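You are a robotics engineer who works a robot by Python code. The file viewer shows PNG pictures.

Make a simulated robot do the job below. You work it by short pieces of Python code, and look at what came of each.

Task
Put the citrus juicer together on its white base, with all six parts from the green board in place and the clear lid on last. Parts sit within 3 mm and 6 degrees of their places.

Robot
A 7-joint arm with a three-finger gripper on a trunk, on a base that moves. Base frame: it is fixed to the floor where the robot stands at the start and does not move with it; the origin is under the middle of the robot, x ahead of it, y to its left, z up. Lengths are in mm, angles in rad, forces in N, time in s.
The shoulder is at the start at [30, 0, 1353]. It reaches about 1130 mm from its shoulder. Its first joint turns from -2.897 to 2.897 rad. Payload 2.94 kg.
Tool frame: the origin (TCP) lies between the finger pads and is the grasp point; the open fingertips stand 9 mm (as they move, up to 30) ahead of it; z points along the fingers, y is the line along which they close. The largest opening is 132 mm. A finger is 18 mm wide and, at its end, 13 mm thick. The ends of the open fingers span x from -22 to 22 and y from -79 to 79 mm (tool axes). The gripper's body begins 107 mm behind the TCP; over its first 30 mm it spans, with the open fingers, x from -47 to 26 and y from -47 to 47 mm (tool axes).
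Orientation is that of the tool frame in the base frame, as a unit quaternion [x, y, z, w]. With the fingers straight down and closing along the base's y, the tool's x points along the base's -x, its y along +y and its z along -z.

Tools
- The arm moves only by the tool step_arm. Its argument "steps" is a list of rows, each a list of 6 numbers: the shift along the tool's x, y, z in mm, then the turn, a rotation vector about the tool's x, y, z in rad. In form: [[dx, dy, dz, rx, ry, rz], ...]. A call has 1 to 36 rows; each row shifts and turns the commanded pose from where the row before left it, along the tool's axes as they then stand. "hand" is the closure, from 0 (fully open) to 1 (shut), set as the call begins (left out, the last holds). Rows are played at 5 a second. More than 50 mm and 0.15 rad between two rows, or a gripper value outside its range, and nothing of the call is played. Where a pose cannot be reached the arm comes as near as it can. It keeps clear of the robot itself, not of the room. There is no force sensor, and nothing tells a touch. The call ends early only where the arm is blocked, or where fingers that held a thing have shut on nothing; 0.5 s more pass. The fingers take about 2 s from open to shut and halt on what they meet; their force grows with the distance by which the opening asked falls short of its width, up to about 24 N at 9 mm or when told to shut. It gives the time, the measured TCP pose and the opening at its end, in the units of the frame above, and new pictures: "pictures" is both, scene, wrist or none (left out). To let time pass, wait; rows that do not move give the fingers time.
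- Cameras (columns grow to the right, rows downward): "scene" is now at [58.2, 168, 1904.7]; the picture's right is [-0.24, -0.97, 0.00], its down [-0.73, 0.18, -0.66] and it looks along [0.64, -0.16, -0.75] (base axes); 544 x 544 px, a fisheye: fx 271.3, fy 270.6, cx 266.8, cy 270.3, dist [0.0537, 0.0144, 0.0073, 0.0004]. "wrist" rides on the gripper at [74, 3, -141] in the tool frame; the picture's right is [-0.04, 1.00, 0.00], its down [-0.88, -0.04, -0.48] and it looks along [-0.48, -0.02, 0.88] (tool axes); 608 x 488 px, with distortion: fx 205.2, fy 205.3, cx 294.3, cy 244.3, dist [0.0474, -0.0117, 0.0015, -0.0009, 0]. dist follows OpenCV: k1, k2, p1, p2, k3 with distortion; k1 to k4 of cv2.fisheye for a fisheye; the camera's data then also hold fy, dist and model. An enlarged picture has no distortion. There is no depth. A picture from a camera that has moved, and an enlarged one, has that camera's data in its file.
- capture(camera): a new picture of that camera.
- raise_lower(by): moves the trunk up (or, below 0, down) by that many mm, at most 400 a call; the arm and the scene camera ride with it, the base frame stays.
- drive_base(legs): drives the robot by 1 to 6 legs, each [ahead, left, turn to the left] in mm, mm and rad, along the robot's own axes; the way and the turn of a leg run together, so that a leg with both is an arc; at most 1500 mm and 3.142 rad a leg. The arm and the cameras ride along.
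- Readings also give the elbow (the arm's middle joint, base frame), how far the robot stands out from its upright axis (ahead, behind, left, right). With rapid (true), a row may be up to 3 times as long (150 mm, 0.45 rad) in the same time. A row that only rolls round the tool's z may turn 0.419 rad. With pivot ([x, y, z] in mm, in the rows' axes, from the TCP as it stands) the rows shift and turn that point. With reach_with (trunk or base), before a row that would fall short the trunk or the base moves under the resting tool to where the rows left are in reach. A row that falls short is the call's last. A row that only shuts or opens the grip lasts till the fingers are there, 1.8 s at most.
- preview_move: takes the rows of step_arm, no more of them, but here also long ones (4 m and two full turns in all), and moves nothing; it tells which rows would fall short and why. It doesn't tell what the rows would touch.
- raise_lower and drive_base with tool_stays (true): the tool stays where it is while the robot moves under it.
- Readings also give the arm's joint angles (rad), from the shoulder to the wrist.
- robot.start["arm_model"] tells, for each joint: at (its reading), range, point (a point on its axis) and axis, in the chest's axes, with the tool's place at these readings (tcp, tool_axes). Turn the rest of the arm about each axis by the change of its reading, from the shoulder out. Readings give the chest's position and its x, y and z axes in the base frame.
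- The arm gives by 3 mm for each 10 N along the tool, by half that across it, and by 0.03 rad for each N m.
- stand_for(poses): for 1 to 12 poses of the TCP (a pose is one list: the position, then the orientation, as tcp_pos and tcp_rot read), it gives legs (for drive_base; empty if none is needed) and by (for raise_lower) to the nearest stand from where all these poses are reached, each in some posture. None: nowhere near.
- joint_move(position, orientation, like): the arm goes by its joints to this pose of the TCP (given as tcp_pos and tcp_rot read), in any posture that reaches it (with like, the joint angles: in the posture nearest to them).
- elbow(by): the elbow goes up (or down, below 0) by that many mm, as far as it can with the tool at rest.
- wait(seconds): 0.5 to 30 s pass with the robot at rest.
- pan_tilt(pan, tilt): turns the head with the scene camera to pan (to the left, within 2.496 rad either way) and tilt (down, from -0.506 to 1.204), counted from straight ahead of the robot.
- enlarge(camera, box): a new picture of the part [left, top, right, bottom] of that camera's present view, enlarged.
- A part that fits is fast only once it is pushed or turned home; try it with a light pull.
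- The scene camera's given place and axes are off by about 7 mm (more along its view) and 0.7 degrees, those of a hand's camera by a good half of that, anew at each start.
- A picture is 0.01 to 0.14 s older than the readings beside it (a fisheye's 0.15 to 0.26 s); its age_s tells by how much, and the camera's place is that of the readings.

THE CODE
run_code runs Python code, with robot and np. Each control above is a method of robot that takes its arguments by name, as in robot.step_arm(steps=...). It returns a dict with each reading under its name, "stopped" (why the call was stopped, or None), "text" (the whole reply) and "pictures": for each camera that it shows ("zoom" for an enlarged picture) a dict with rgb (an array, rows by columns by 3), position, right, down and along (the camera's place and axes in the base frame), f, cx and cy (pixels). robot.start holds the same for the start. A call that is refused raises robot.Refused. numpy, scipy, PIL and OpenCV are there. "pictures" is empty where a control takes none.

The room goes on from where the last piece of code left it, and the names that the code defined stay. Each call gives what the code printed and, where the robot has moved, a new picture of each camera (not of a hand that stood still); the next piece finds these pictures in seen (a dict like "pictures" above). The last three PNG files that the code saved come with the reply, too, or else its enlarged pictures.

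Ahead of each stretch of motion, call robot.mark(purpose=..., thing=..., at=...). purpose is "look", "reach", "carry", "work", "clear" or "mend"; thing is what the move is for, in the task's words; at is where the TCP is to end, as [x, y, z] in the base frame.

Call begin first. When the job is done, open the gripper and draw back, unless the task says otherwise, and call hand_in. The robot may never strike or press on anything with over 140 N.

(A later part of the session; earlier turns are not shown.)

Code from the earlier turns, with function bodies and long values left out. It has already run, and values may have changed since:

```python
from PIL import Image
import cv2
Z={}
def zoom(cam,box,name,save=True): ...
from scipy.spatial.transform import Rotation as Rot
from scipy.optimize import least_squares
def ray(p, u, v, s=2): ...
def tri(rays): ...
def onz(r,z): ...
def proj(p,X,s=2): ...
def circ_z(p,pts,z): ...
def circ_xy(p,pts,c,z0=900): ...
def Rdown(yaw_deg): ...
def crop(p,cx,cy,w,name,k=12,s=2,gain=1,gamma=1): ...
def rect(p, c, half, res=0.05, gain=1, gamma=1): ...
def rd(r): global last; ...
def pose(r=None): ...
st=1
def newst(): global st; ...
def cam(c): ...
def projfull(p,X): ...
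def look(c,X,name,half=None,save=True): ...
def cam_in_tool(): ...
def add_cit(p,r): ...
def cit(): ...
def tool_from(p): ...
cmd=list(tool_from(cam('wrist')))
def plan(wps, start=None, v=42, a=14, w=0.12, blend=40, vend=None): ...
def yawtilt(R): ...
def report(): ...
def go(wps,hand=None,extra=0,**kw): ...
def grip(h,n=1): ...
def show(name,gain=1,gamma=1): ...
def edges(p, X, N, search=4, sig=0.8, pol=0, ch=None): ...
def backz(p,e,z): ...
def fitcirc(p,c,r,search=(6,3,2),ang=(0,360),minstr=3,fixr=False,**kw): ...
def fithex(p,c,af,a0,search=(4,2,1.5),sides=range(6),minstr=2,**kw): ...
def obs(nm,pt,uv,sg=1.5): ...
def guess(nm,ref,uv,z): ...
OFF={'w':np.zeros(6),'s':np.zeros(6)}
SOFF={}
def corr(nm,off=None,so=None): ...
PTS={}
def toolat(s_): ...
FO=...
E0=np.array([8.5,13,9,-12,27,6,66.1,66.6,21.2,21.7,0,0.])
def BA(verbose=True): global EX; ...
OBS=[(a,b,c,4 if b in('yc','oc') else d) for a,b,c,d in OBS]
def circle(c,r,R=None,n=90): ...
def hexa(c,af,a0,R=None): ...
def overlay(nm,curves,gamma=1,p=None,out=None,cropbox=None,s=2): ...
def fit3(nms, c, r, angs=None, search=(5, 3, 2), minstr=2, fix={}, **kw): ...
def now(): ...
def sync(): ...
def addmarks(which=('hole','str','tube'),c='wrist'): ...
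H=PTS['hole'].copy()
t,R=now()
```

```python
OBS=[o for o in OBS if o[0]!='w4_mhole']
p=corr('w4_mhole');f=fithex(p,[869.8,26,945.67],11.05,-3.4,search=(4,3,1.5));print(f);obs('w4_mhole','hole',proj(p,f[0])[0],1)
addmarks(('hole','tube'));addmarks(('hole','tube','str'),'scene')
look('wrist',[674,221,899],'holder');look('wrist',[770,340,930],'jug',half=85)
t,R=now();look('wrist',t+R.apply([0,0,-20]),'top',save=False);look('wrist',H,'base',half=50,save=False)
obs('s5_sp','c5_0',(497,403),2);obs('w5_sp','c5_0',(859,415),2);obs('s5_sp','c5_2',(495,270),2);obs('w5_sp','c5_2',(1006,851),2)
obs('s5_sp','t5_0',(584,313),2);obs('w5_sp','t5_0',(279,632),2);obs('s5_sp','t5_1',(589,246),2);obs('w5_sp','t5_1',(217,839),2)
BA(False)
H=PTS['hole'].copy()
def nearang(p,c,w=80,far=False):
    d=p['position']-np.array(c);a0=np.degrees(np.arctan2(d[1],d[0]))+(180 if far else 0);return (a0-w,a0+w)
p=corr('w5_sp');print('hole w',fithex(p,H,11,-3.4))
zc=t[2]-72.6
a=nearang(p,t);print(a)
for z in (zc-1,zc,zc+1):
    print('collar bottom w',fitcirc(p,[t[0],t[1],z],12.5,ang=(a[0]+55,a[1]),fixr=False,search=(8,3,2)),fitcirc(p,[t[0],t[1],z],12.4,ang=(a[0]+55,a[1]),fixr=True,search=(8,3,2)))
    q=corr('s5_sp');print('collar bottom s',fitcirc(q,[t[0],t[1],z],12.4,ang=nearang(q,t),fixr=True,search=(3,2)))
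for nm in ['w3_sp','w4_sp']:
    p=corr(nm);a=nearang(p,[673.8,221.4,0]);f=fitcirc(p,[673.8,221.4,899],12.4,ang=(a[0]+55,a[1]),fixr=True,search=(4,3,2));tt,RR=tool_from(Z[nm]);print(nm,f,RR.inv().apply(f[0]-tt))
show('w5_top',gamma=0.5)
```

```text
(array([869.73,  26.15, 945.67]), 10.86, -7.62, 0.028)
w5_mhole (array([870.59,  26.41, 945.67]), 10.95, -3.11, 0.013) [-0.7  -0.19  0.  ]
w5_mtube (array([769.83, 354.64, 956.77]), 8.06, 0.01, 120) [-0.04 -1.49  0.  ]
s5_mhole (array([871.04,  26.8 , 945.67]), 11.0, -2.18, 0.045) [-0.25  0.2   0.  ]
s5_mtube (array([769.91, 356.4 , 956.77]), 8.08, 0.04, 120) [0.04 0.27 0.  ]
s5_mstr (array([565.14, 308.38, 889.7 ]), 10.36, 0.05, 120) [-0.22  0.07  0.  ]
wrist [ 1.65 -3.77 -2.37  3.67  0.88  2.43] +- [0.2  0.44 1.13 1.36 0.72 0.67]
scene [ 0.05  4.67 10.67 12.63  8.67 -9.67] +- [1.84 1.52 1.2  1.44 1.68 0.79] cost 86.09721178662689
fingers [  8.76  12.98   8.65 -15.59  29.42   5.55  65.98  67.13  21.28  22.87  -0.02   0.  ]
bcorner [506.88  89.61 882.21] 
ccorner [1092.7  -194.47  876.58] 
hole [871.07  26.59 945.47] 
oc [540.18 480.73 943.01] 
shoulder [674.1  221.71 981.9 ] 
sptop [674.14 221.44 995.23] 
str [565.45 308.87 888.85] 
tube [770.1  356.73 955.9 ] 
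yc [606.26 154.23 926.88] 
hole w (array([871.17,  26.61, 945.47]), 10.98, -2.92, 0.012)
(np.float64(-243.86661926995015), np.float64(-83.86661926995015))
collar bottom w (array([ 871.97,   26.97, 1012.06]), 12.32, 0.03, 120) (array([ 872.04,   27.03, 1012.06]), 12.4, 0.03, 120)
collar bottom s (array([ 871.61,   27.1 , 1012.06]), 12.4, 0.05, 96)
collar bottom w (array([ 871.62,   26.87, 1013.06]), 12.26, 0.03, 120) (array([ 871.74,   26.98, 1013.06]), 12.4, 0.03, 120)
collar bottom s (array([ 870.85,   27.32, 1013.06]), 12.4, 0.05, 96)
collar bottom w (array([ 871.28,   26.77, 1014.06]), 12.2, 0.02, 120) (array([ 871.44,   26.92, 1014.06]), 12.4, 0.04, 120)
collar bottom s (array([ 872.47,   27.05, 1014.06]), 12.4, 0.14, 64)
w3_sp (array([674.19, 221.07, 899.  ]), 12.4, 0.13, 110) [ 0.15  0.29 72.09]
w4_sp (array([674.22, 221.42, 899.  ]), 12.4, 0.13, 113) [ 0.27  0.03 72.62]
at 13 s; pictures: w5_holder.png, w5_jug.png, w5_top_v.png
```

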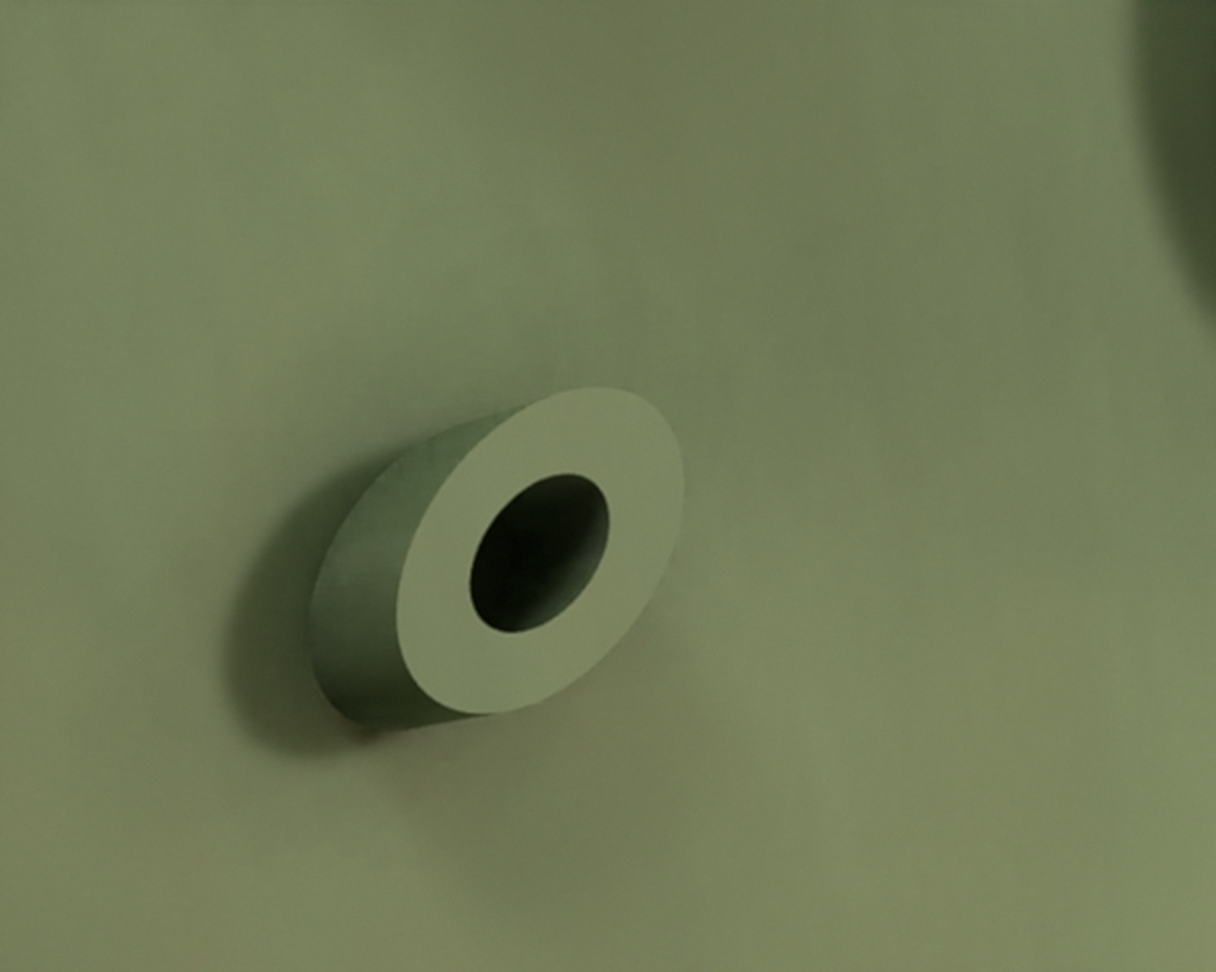

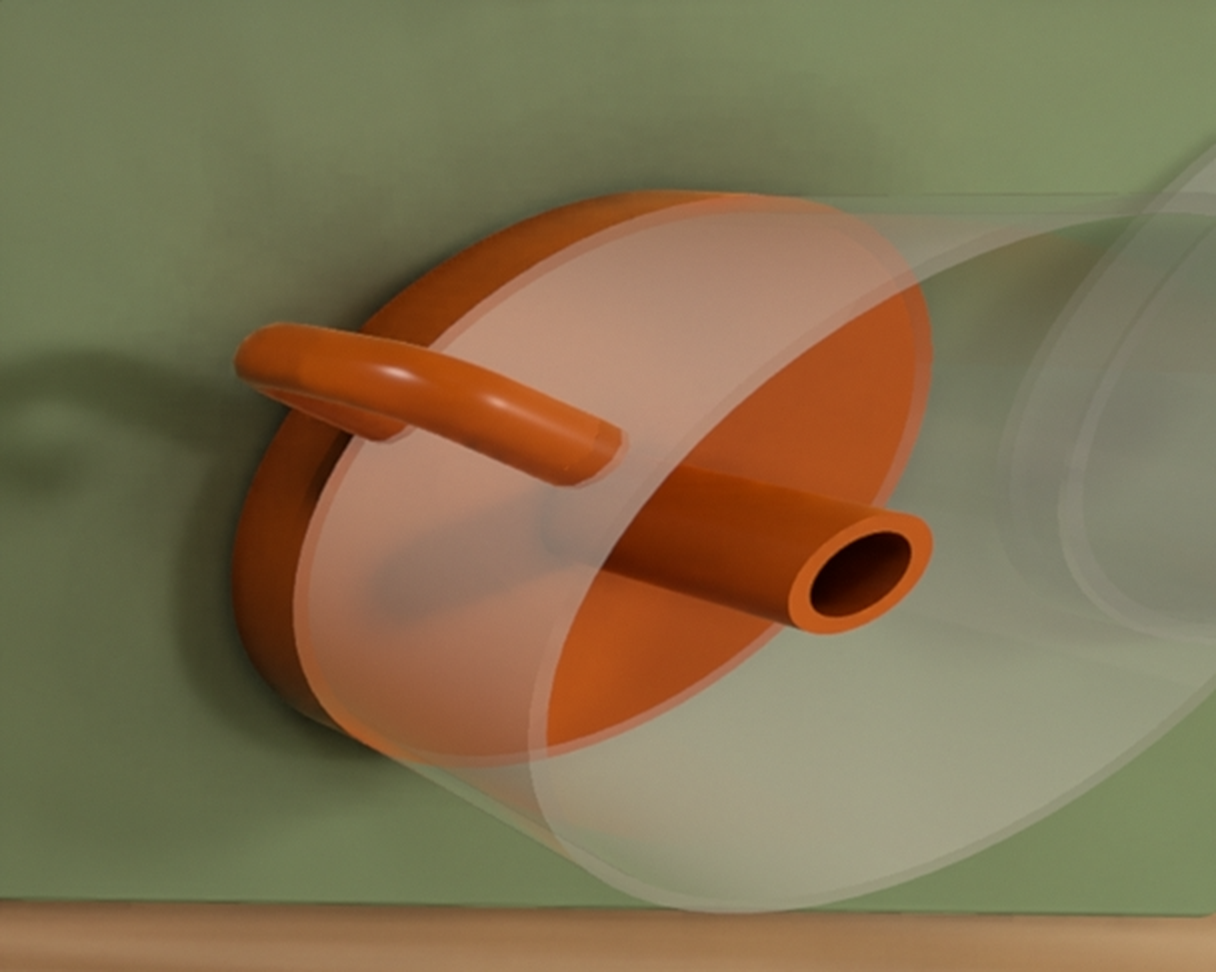

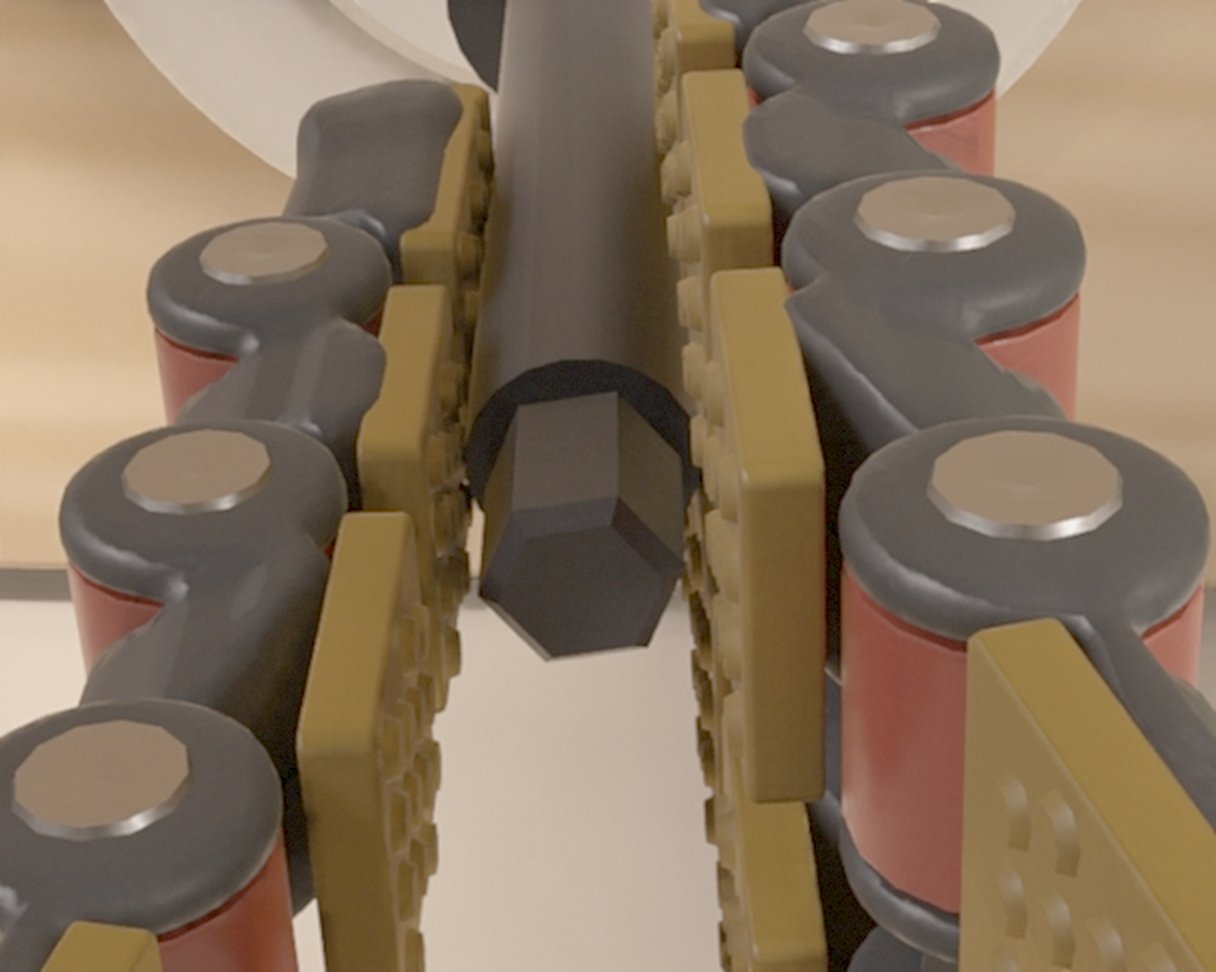

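```python
p=corr('w5_top')
for z in (1108.5,1109.5):
    V=backz(p,[(524,534),(612,524),(669,581),(641,645),(549,657),(495,598)],z);print(V.mean(0),(np.degrees(np.arctan2(*(V-V.mean(0))[:,1::-1].T))%60).mean()-60,np.linalg.norm(V-V.mean(0),axis=1)*np.sqrt(3))
print(fitcirc(p,[872,27,1095.5],6.9,ang=nearang(p,t,60),minstr=0.7,fixr=True))
V=backz(p,[(517,406),(617,392)],1095.5);d=V[1]-V[0];print(np.degrees(np.arctan2(d[1],d[0]))%60-60)
Image.fromarray(np.hstack([rect(corr(n),H,10,res=0.07) for n in ['w2_base','w3_mhole','w4_mhole','w5_mhole']])).save('hex.png')
c=[872.2,27.0]
overlay('s5_sp',[circle([*c,1011.5],12.4),circle([*c,1015],12.4),hexa([*c,1001.5],10,-3),hexa([*c,999.5],8.4,-3),hexa(H,11,-3)],s=10,cropbox=[400,440,600,670])
print({k:v for k,v in SOFF.items()})
```

```text
[ 872.24   27.14 1108.5 ] -3.846709060326738 [8.27 7.92 8.32 8.42 8.26 8.27]
[ 871.61   26.95 1109.5 ] -3.8467090603266243 [8.2  7.85 8.25 8.35 8.19 8.2 ]
(array([ 871.74,   26.94, 1095.5 ]), 6.9, 0.02, 120)
-3.475276431892624
{('s', 0): array([-0.05, -0.01, -0.07,  0.01, -0.13, -0.11]), ('s', 1): array([-0.02, -0.07,  0.05,  0.04,  0.1 , -0.18]), ('s', 2): array([ 0.08,  0.11, -0.03, -0.15,  0.03, -0.03]), ('s', 3): array([-0.06, -0.04,  0.03,  0.12, -0.14,  0.06]), ('s', 5): array([0.05, 0.02, 0.03, 0.02, 0.17, 0.24]), ('w', 0): array([ 0.08,  0.24, -0.  , -0.93,  0.02, -0.52]), ('w', 1): array([-0.1 , -0.07,  0.22,  0.13, -0.38, -0.22]), ('w', 2): array([ 0.11, -0.47,  0.41,  0.09, -0.86,  1.53]), ('w', 3): array([ 0.22,  0.1 , -0.24,  0.12,  0.38,  0.69]), ('w', 4): array([-0.24,  0.18, -0.02,  0.26,  0.93, -1.91]), ('w', 5): array([ 0.05,  0.26, -0.23,  0.03,  0.08,  0.28])}
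at 13 s; pictures: hex.png, s5_sp_o.png
```

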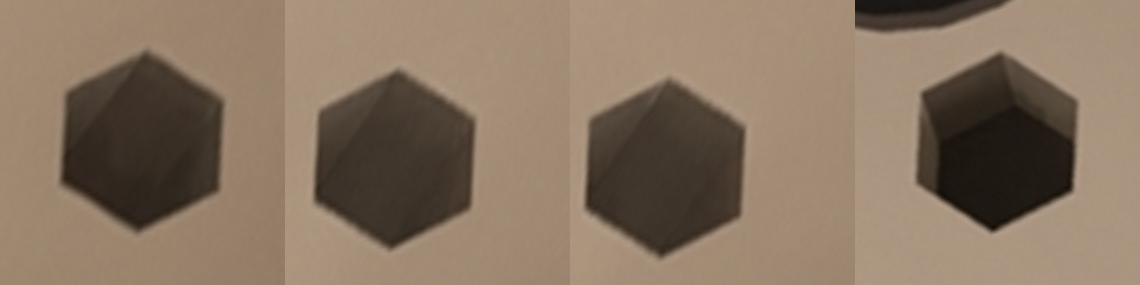

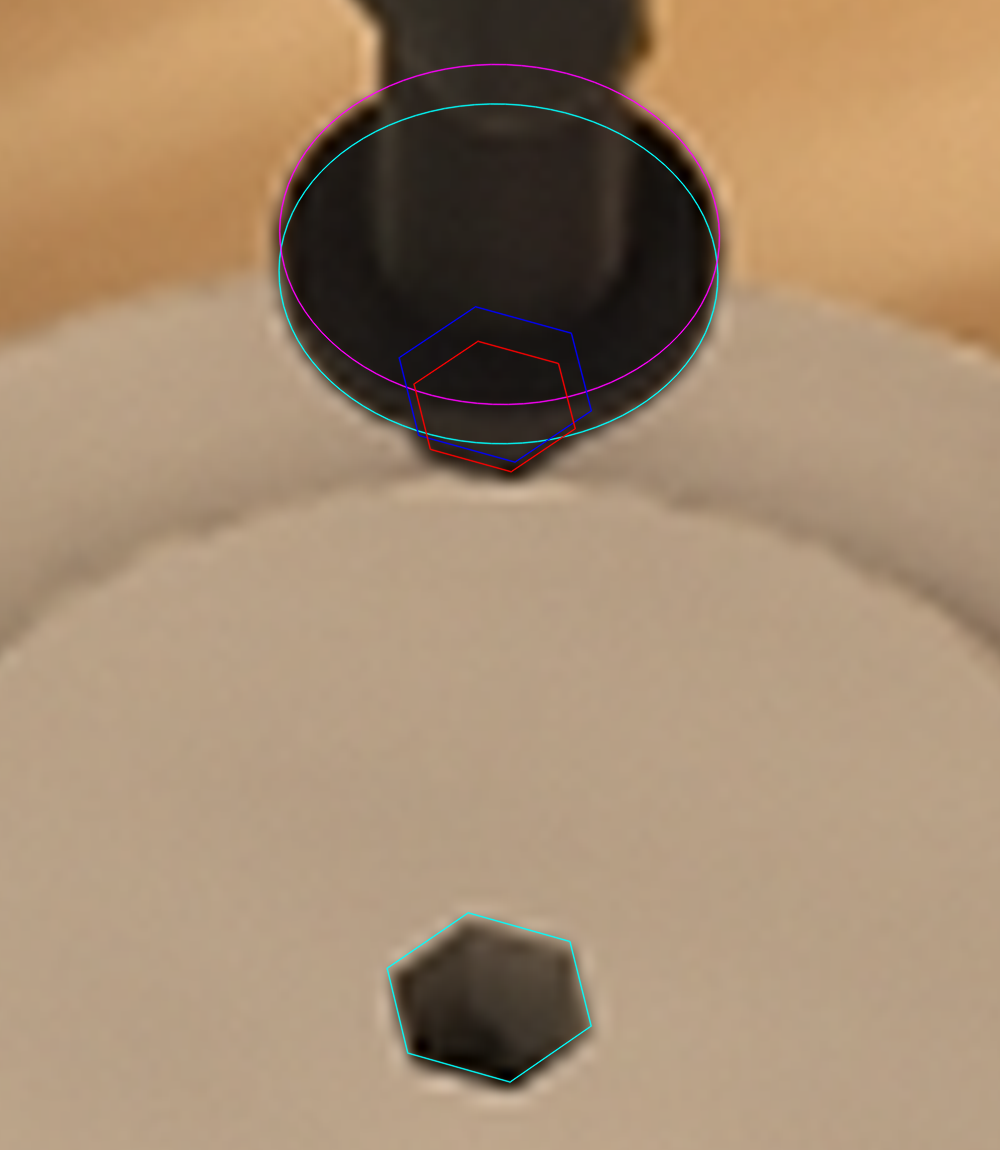

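```python
for nm,pt,uv,sg in OBS:
    if pt in('hole','str','tube'): print(nm,pt,proj(corr(nm),PTS[pt])[0]-uv,uv)
for nm in ['w3_mhole','w4_mhole']:
    p=corr(nm);uv=[o[2] for o in OBS if o[0]==nm][0];c=backz(p,[uv],H[2])[0]
    overlay(nm,[hexa(H,11,-3),hexa(c,11,-3)],s=6,cropbox=[uv[0]-150,uv[1]-100,uv[0]+150,uv[1]+100])
```

```text
s_base hole [ 0.39 -0.39] [528.88 450.26]
s1_base hole [ 0.8  -0.03] [550.97 500.24]
w_base hole [0.54 0.44] [696.38 605.05]
w2_base hole [-0.5  -0.57] [376.4  614.87]
s_str str [-0.19  0.12] [408.83 642.93]
s1_sp str [-0.57 -0.3 ] [315.2  925.29]
w_sp str [-1.63 -0.71] [1106.02  324.74]
w1_str str [0.11 0.41] [595.7  557.21]
w2_str str [-0.67  0.92] [456.05 429.  ]
s_jug tube [-0.22  0.6 ] [363.72 312.5 ]
s1_sp tube [-0.07  0.51] [ 37.3  179.47]
s2_hand tube [-0.49 -0.41] [ 54.02 424.08]
w_jug tube [ 0.26 -0.78] [922.17 778.97]
w1_jug tube [ 0.02 -0.66] [853.71 576.33]
w3_mhole hole [ 0.02 -0.18] [597.96 525.14]
w3_mstr str [0.92 0.29] [544.35 573.33]
s3_mstr str [-0.26 -0.56] [518.06 548.66]
s3_mtube tube [0.08 0.43] [512.07 558.97]
w4_mstr str [-0.29 -1.85] [568.17 577.86]
w4_mtube tube [-1.41  1.29] [583.81 526.15]
w4_mhole hole [2.21 0.92] [591.64 517.74]
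w5_mhole hole [-0.28 -0.58] [591.15 530.2 ]
w5_mtube tube [0.16 0.34] [606.04 528.59]
s5_mhole hole [-0.08 -0.81] [511.96 578.79]
s5_mtube tube [-0.12  0.73] [521.35 546.78]
s5_mstr str [-0.66 -0.91] [512.92 553.78]
at 13 s; pictures: w3_mhole_o.png, w4_mhole_o.png
```

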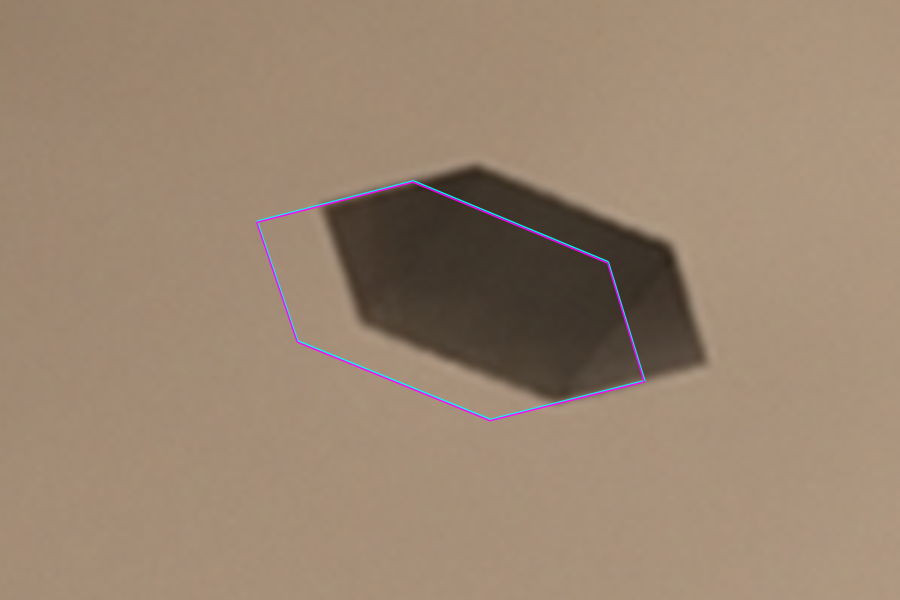

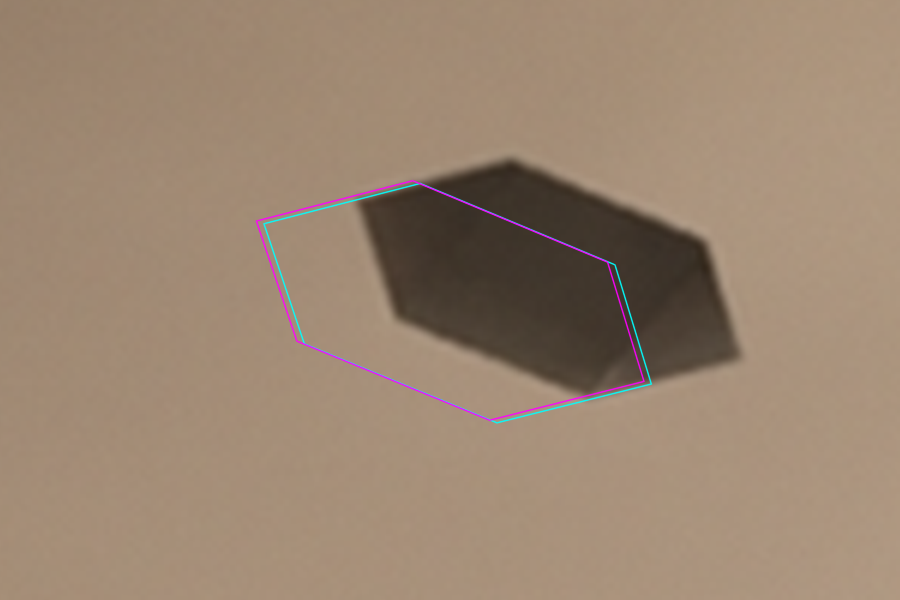

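```python
def blob(p,c,half=14,res=0.1):
    im=rect(p,c,half,res).astype(float).mean(2);m=im<(np.median(im)+np.percentile(im,3))/2+8
    n,lab,stt,cen=cv2.connectedComponentsWithStats(m.astype(np.uint8));N=im.shape[0]
    i=1+np.argmin([np.hypot(*(cen[k]-N/2))+(1e4 if stt[k,4]<2000 else 0) for k in range(1,n)])
    return np.array([c[0]-((cen[i][1]+.5)*res-half),c[1]-((cen[i][0]+.5)*res-half),c[2]])
OBS=[o for o in OBS if o[0] not in('w4_mhole','w3_mhole')]
for nm in ['w3_mhole','w4_mhole']:
    p=corr(nm);f=fithex(p,blob(p,H),11,-3.2);print(nm,f);obs(nm,'hole',proj(p,f[0])[0],1)
def BA(verbose=True,sn=[.5,.5,.5,.7,.7,.7]):
    global EX
    names=sorted({o[1] for o in OBS});sts=sorted({(o[0][0],Z[o[0]]['st']) for o in OBS})
    X0=[tri([ray(corr(o[0]),*o[2]) for o in OBS if o[1]==n])[0] for n in names]
    TL={s_:toolat(s_) for s_ in (1,2)};ne=len(E0)
    def unpack(x):
        off={'w':x[:6],'s':x[6:12]};so={k:x[12+6*i:18+6*i] for i,k in enumerate(sts)}
        P=dict(zip(names,x[12+6*len(sts):-ne].reshape(-1,3)));return off,so,P,x[-ne:]
    def f(x):
        off,so,P,e=unpack(x);C={};r=[]
        for nm,pt,uv,sg in OBS:
            if nm not in C: C[nm]=corr(nm,off,so)
            r+=list((proj(C[nm],P[pt])[0]-uv)/sg)
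        C={}
        for nm,fi,sd,wh,uv in FO:
            if nm not in C: C[nm]=corr(nm,off,so if nm[0]=='s' else {})
            i=['tip','rear','tip2','rear2'].index(wh);t,R=TL[Z[nm]['st']]
            X=t+R.apply([fi*e[1]+sd*e[0],e[6+i]*(1 if fi else -1)+e[10+i//2],e[2+i]])
            r+=list((proj(C[nm],X)[0]-uv)/3.5)
        r+=[(e[2]-8.8)/0.8,(e[6]-66.15)/0.4,(e[8]-21.25)/0.4,e[10]/0.2,e[11]/0.2]
        r+=list(off['w']/[3,3,4,4,4,4])+list(off['s']/[5,5,10,8,8,8])
        for k in sts: r+=list(so[k]/(sn if k[0]=='w' else [.3,.3,.3,.3,.3,.3]))
        return np.array(r)
    s=least_squares(f,np.r_[OFF['w'],OFF['s'],np.zeros(6*len(sts)),np.ravel(X0),E0],loss='soft_l1',f_scale=2)
    off,so,P,EX=unpack(s.x);OFF.update(off);SOFF.clear();SOFF.update(so);PTS.update(P)
    sd=np.sqrt(np.diag(np.linalg.inv(s.jac.T@s.jac)))
    print('wrist',off['w'],'+-',sd[:6]);print('scene',off['s'],'+-',sd[6:12],'cost',s.cost)
    for k in sts:
        if k[0]=='w' and verbose: print(k,so[k])
    for n in names:
        if '_' not in n: print(n,P[n])
BA()
H=PTS['hole'].copy()
p=corr('w5_sp');print('hole w',fithex(p,H,11,-3.4));q=corr('s5_sp');print('hole s',fithex(q,H,11,-3.4))
a=nearang(p,t)
for z in (1011,1012,1013):
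    print(fitcirc(p,[872,27,z],12.3,ang=(a[0]+55,a[1]),fixr=True,search=(8,3,2)),fitcirc(q,[872-(z-1011.5)*.75,27,z],12.3,ang=nearang(q,t),fixr=True,search=(3,2)))
```

```text
w3_mhole (array([869.95,  28.89, 945.47]), 10.97, -2.85, 0.013)
w4_mhole (array([869.33,  29.9 , 945.47]), 10.93, -2.88, 0.006)
wrist [ 1.78 -3.69 -2.7   4.13  0.17  2.57] +- [0.24 0.47 1.14 1.67 1.03 0.86]
scene [ 1.83  4.72 11.46 12.67  6.96 -9.29] +- [1.95 1.76 1.3  1.7  1.78 0.89] cost 46.990933150821625
('w', 0) [ 0.06  0.24 -0.1  -0.75  0.24 -0.11]
('w', 1) [-0.16  0.    0.13  0.4  -0.22  0.26]
('w', 2) [ 0.16 -0.44  1.2   0.89  0.34  0.05]
('w', 3) [ 0.15  0.05 -0.4   0.03 -0.04  1.29]
('w', 4) [-0.39  0.04 -0.57 -0.27 -0.39 -0.8 ]
('w', 5) [ 0.12  0.68  0.07 -0.25  0.1  -0.24]
bcorner [506.82  89.64 882.53]
ccorner [1094.96 -194.55  874.29]
hole [871.84  26.83 944.49]
oc [539.97 480.33 943.12]
shoulder [674.07 221.69 981.94]
sptop [674.19 221.63 995.11]
str [565.31 308.68 889.37]
tube [770.43 356.72 955.92]
yc [606.36 154.39 926.85]
hole w (array([871.86,  26.79, 944.49]), 11.03, -2.91, 0.012)
hole s (array([871.45,  26.74, 944.49]), 11.03, -2.25, 0.049)
(array([ 872.71,   27.17, 1011.  ]), 12.3, 0.03, 120) (array([ 872.47,   27.2 , 1011.  ]), 12.3, 0.03, 96)
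(array([ 872.41,   27.11, 1012.  ]), 12.3, 0.03, 120) (array([ 871.7 ,   27.41, 1012.  ]), 12.3, 0.03, 96)
(array([ 872.11,   27.06, 1013.  ]), 12.3, 0.03, 120) (array([ 870.94,   27.62, 1013.  ]), 12.3, 0.03, 96)
at 13 s; pictures: none, as the robot has not moved
```

```python
def rel(d,yaw=0,**kw):
    return go([(cmd[0]+np.array(d,float),Rot.from_euler('z',yaw,degrees=True)*cmd[1])],**kw)
p=corr('w5_base');BW=fitcirc(p,H,39,ang=nearang(p,H,110),minstr=0.7);print('boss in w5',BW,BW[0]-fithex(p,H,11,-3)[0])
q=corr('s5_sp');BS=fitcirc(q,H,39,ang=nearang(q,H,130),minstr=0.7,search=(2,2));print('boss in s5',BS,BS[0]-fithex(q,H,11,-3)[0])
rel([-0.77,-0.4,-51.5],yaw=0.7,a=7,v=20)
t,R=now();look('wrist',H+[0,0,0],'sp',half=50);look('scene',H+[0,0,30],'sp');
def spin_off(zc):
    p=corr(f'w{st}_sp');q=corr(f's{st}_sp');t,R=now()
    bw=fitcirc(p,H,39,ang=nearang(p,H,110),minstr=0.7);bs=fitcirc(q,H,39,ang=nearang(q,H,130),minstr=0.7,search=(2,2));print('boss',bw,bs)
    a=nearang(p,t)
    for z in (zc-1,zc,zc+1):
        fw=fitcirc(p,[t[0],t[1],z],12.3,ang=(a[0]+55,a[1]),fixr=True,search=(10,3,2));fs=fitcirc(q,[fw[0][0],fw[0][1],z],12.3,ang=nearang(q,t),fixr=True,search=(4,2))
        print(z-H[2],(fw[0]-bw[0])[:2],(fs[0]-bs[0])[:2],fw[2],fs[2])
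spin_off(t[2]-74)
```

```text
boss in w5 (array([871.85,  26.81, 944.49]), 38.91, 0.03, 118) [0.04 0.03 0.  ]
boss in s5 (array([871.43,  26.73, 944.49]), 39.03, 0.07, 108) [-0.02 -0.    0.  ]
6 rows
st 6 t 14.3 stopped None | read [872.4, 27.6, 1033.4] | cam-tcp [ 871.89   28.29 1033.55] [21.09  0.13  0.24] | cmd [ 870.52   26.2  1033.5 ] [20.7  0.   0. ] | w 12.7
boss (array([871.82,  27.51, 944.49]), 39.8, 0.13, 70) (array([871.43,  26.67, 944.49]), 39.01, 0.05, 95)
14.066442374154576 [-0.22  1.28] [2.32 0.04] 0.03 0.11
15.066442374154576 [-0.52  1.21] [1.61 0.24] 0.03 0.1
16.066442374154576 [-0.81  1.15] [0.88 0.45] 0.03 0.1
at 14 s; pictures: scene, wrist, w6_sp.png, s6_sp.png
```

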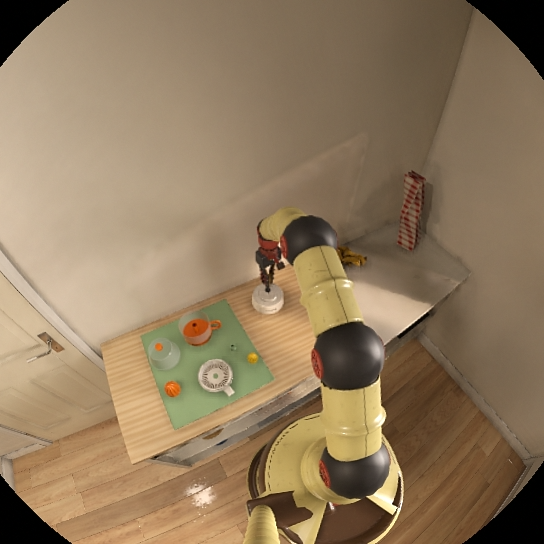

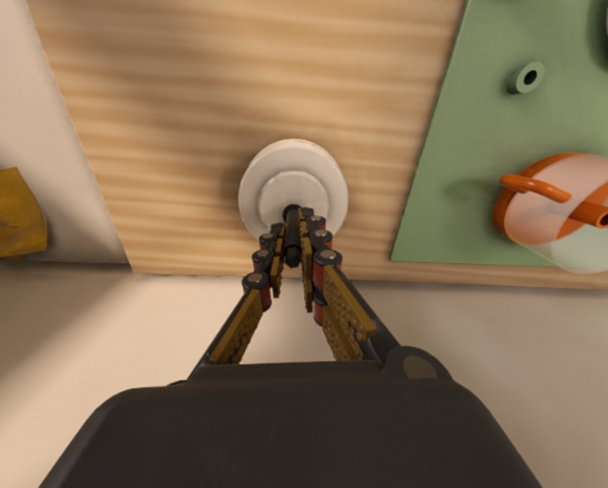

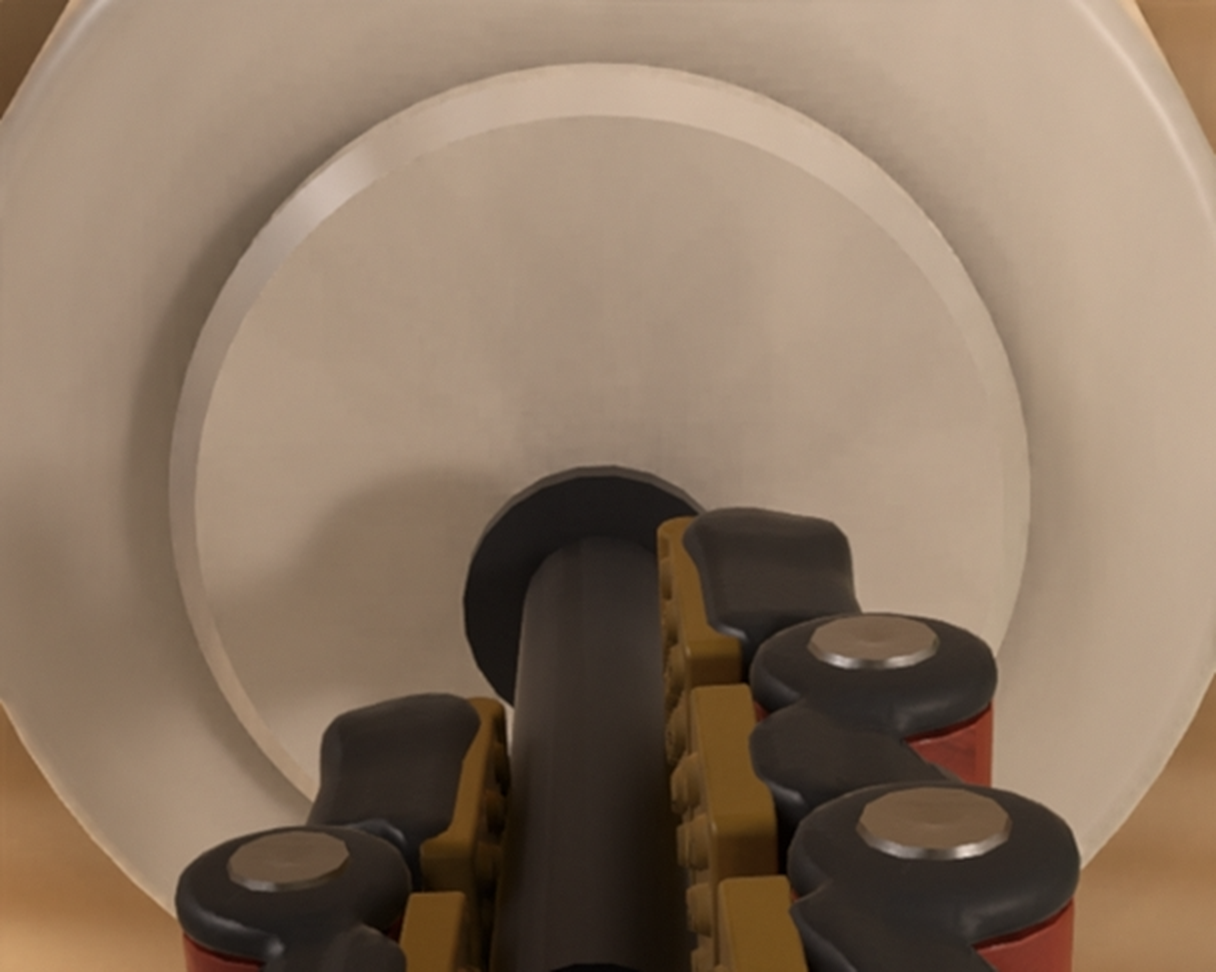

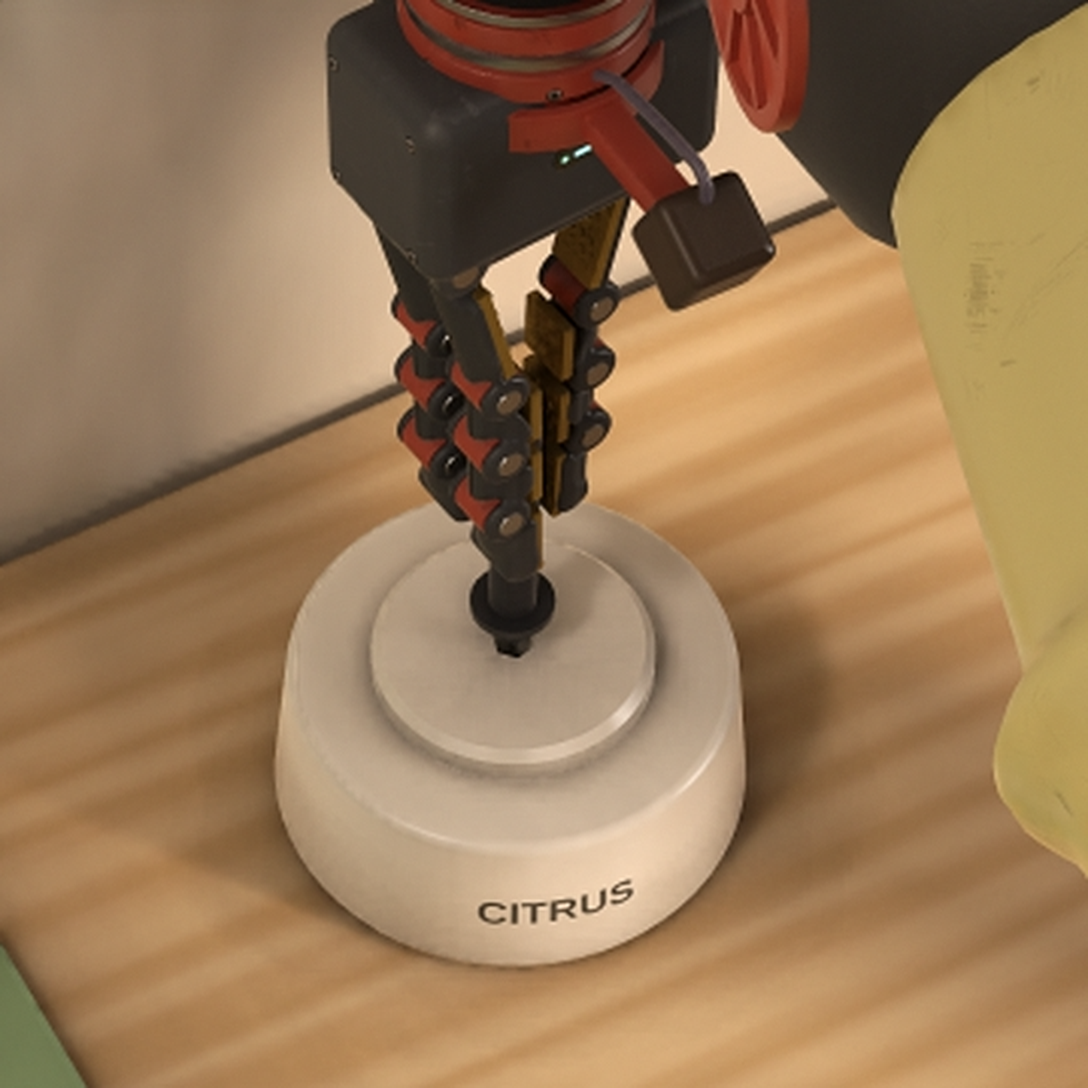

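```python
p=corr('w6_sp');q=corr('s6_sp')
c0=circ_z(p,[(196,510),(600,116),(290,249),(220,660),(290,780),(850,197)],H[2]);print(c0)
bw=fitcirc(p,[*c0[0],H[2]],c0[1],ang=nearang(p,H,120),minstr=0.5,search=(4,2,2));print(bw)
bs=fitcirc(q,H,39,ang=nearang(q,H,130),minstr=0.7,search=(2,2))
a=nearang(p,t)
for z in (959,960,961):
    fw=fitcirc(p,[t[0],t[1],z],12.3,ang=(a[0]+55,a[1]),fixr=True,search=(10,3,2));fs=fitcirc(q,[871-(z-960)*.75,27.3,z],12.3,ang=nearang(q,t),fixr=True,search=(2,1.5))
    print(z-H[2],(fw[0]-bw[0])[:2],(fs[0]-bs[0])[:2],fw[2],fs[2])
overlay('w6_sp',[circle(bw[0],bw[1]),circle(fw[0],12.3)])
overlay('s6_sp',[circle(fs[0],12.3),hexa(bs[0],11,-3)],s=10,cropbox=[420,540,620,700])
```

```text
(array([871.53,  28.98]), np.float64(39.72), np.float64(0.53))
(array([870.58,  28.12, 944.49]), 38.69, 0.02, 115)
14.51389675346445 [0.88 0.65] [2.01 0.14] 0.03 0.12
15.51389675346445 [0.59 0.58] [1.28 0.34] 0.03 0.1
16.51389675346445 [0.29 0.52] [0.54 0.55] 0.03 0.12
at 14 s; pictures: w6_sp_o.png, s6_sp_o.png
```

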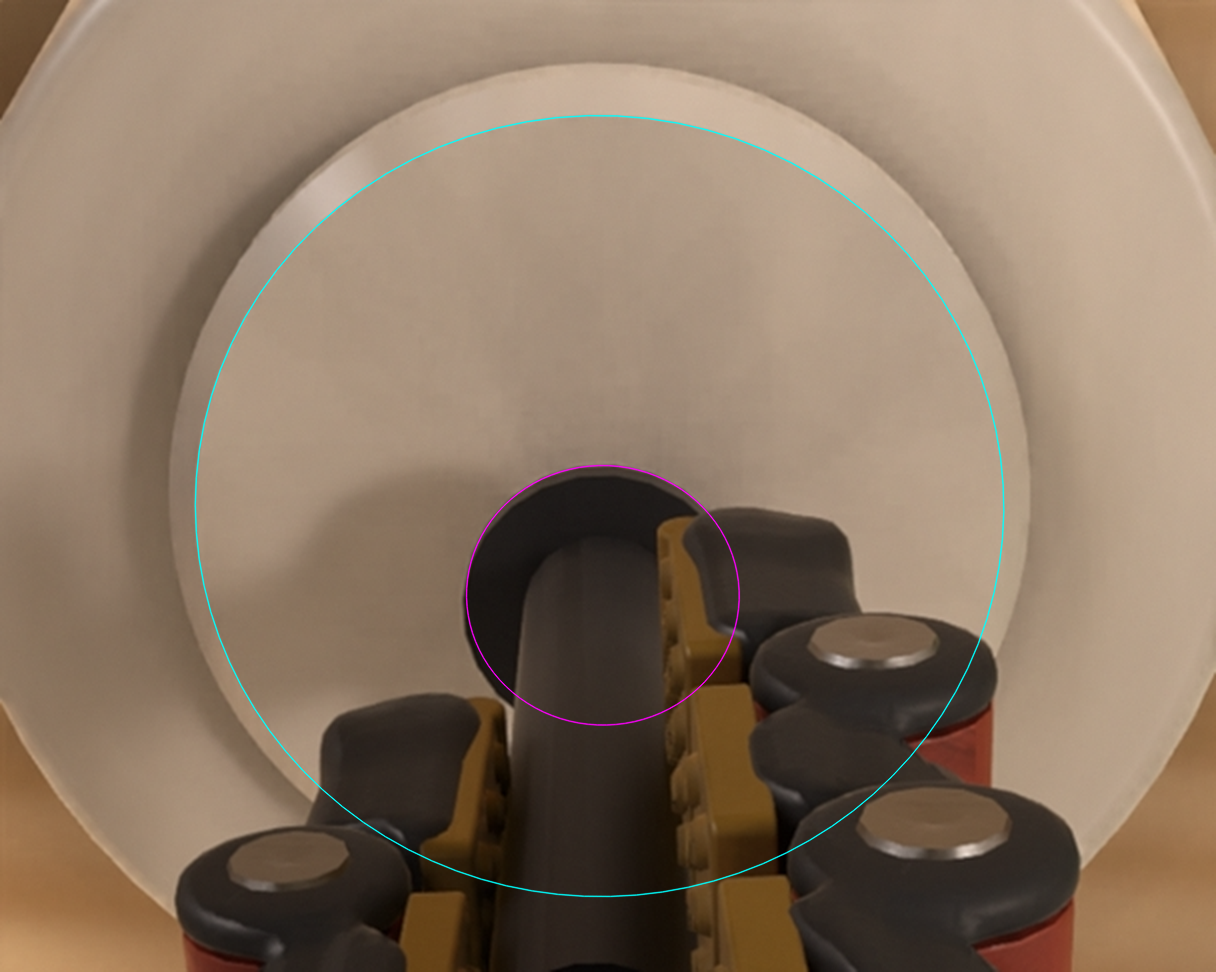

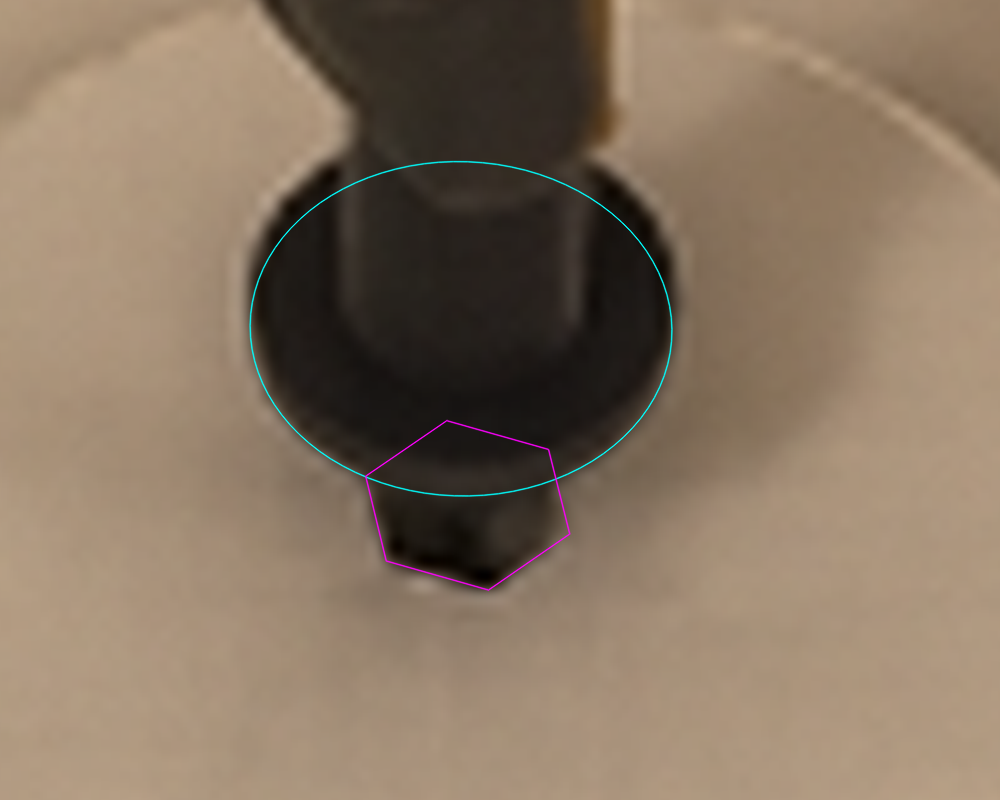

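```python
c0=cmd[0].copy();R0=cmd[1]
go([(c0+[-0.3,-0.5,-2],R0),(c0+[-0.3,-0.5,-19.5],R0)],a=3,v=5,blend=1)
t,R=now();look('wrist',H+[0,0,0],'sp',half=52);look('scene',H+[0,0,30],'sp');
p=corr(f'w{st}_sp');q=corr(f's{st}_sp')
bs=fitcirc(q,H,39,ang=nearang(q,H,130),minstr=0.7,search=(2,2));print(bs)
overlay(f's{st}_sp',[circle(bs[0],12.4),circle(bs[0]+[0,0,3],12.4)],s=10,cropbox=[420,540,620,700])
look('wrist',t+R.apply([0,0,-20]),'top',save=False);show(f'w{st}_top',gamma=0.5)
```

```text
6 rows
st 7 t 15.7 stopped None | read [872.1, 25.2, 1017.0] | cam-tcp [ 872.11   26.61 1016.49] [21.02  0.06  0.31] | cmd [ 870.22   25.7  1014.  ] [20.7  0.   0. ] | w 12.7
(array([871.24,  26.64, 944.49]), 39.12, 0.07, 92)
at 16 s; pictures: scene, wrist, s7_sp.png, s7_sp_o.png, w7_top_v.png
```

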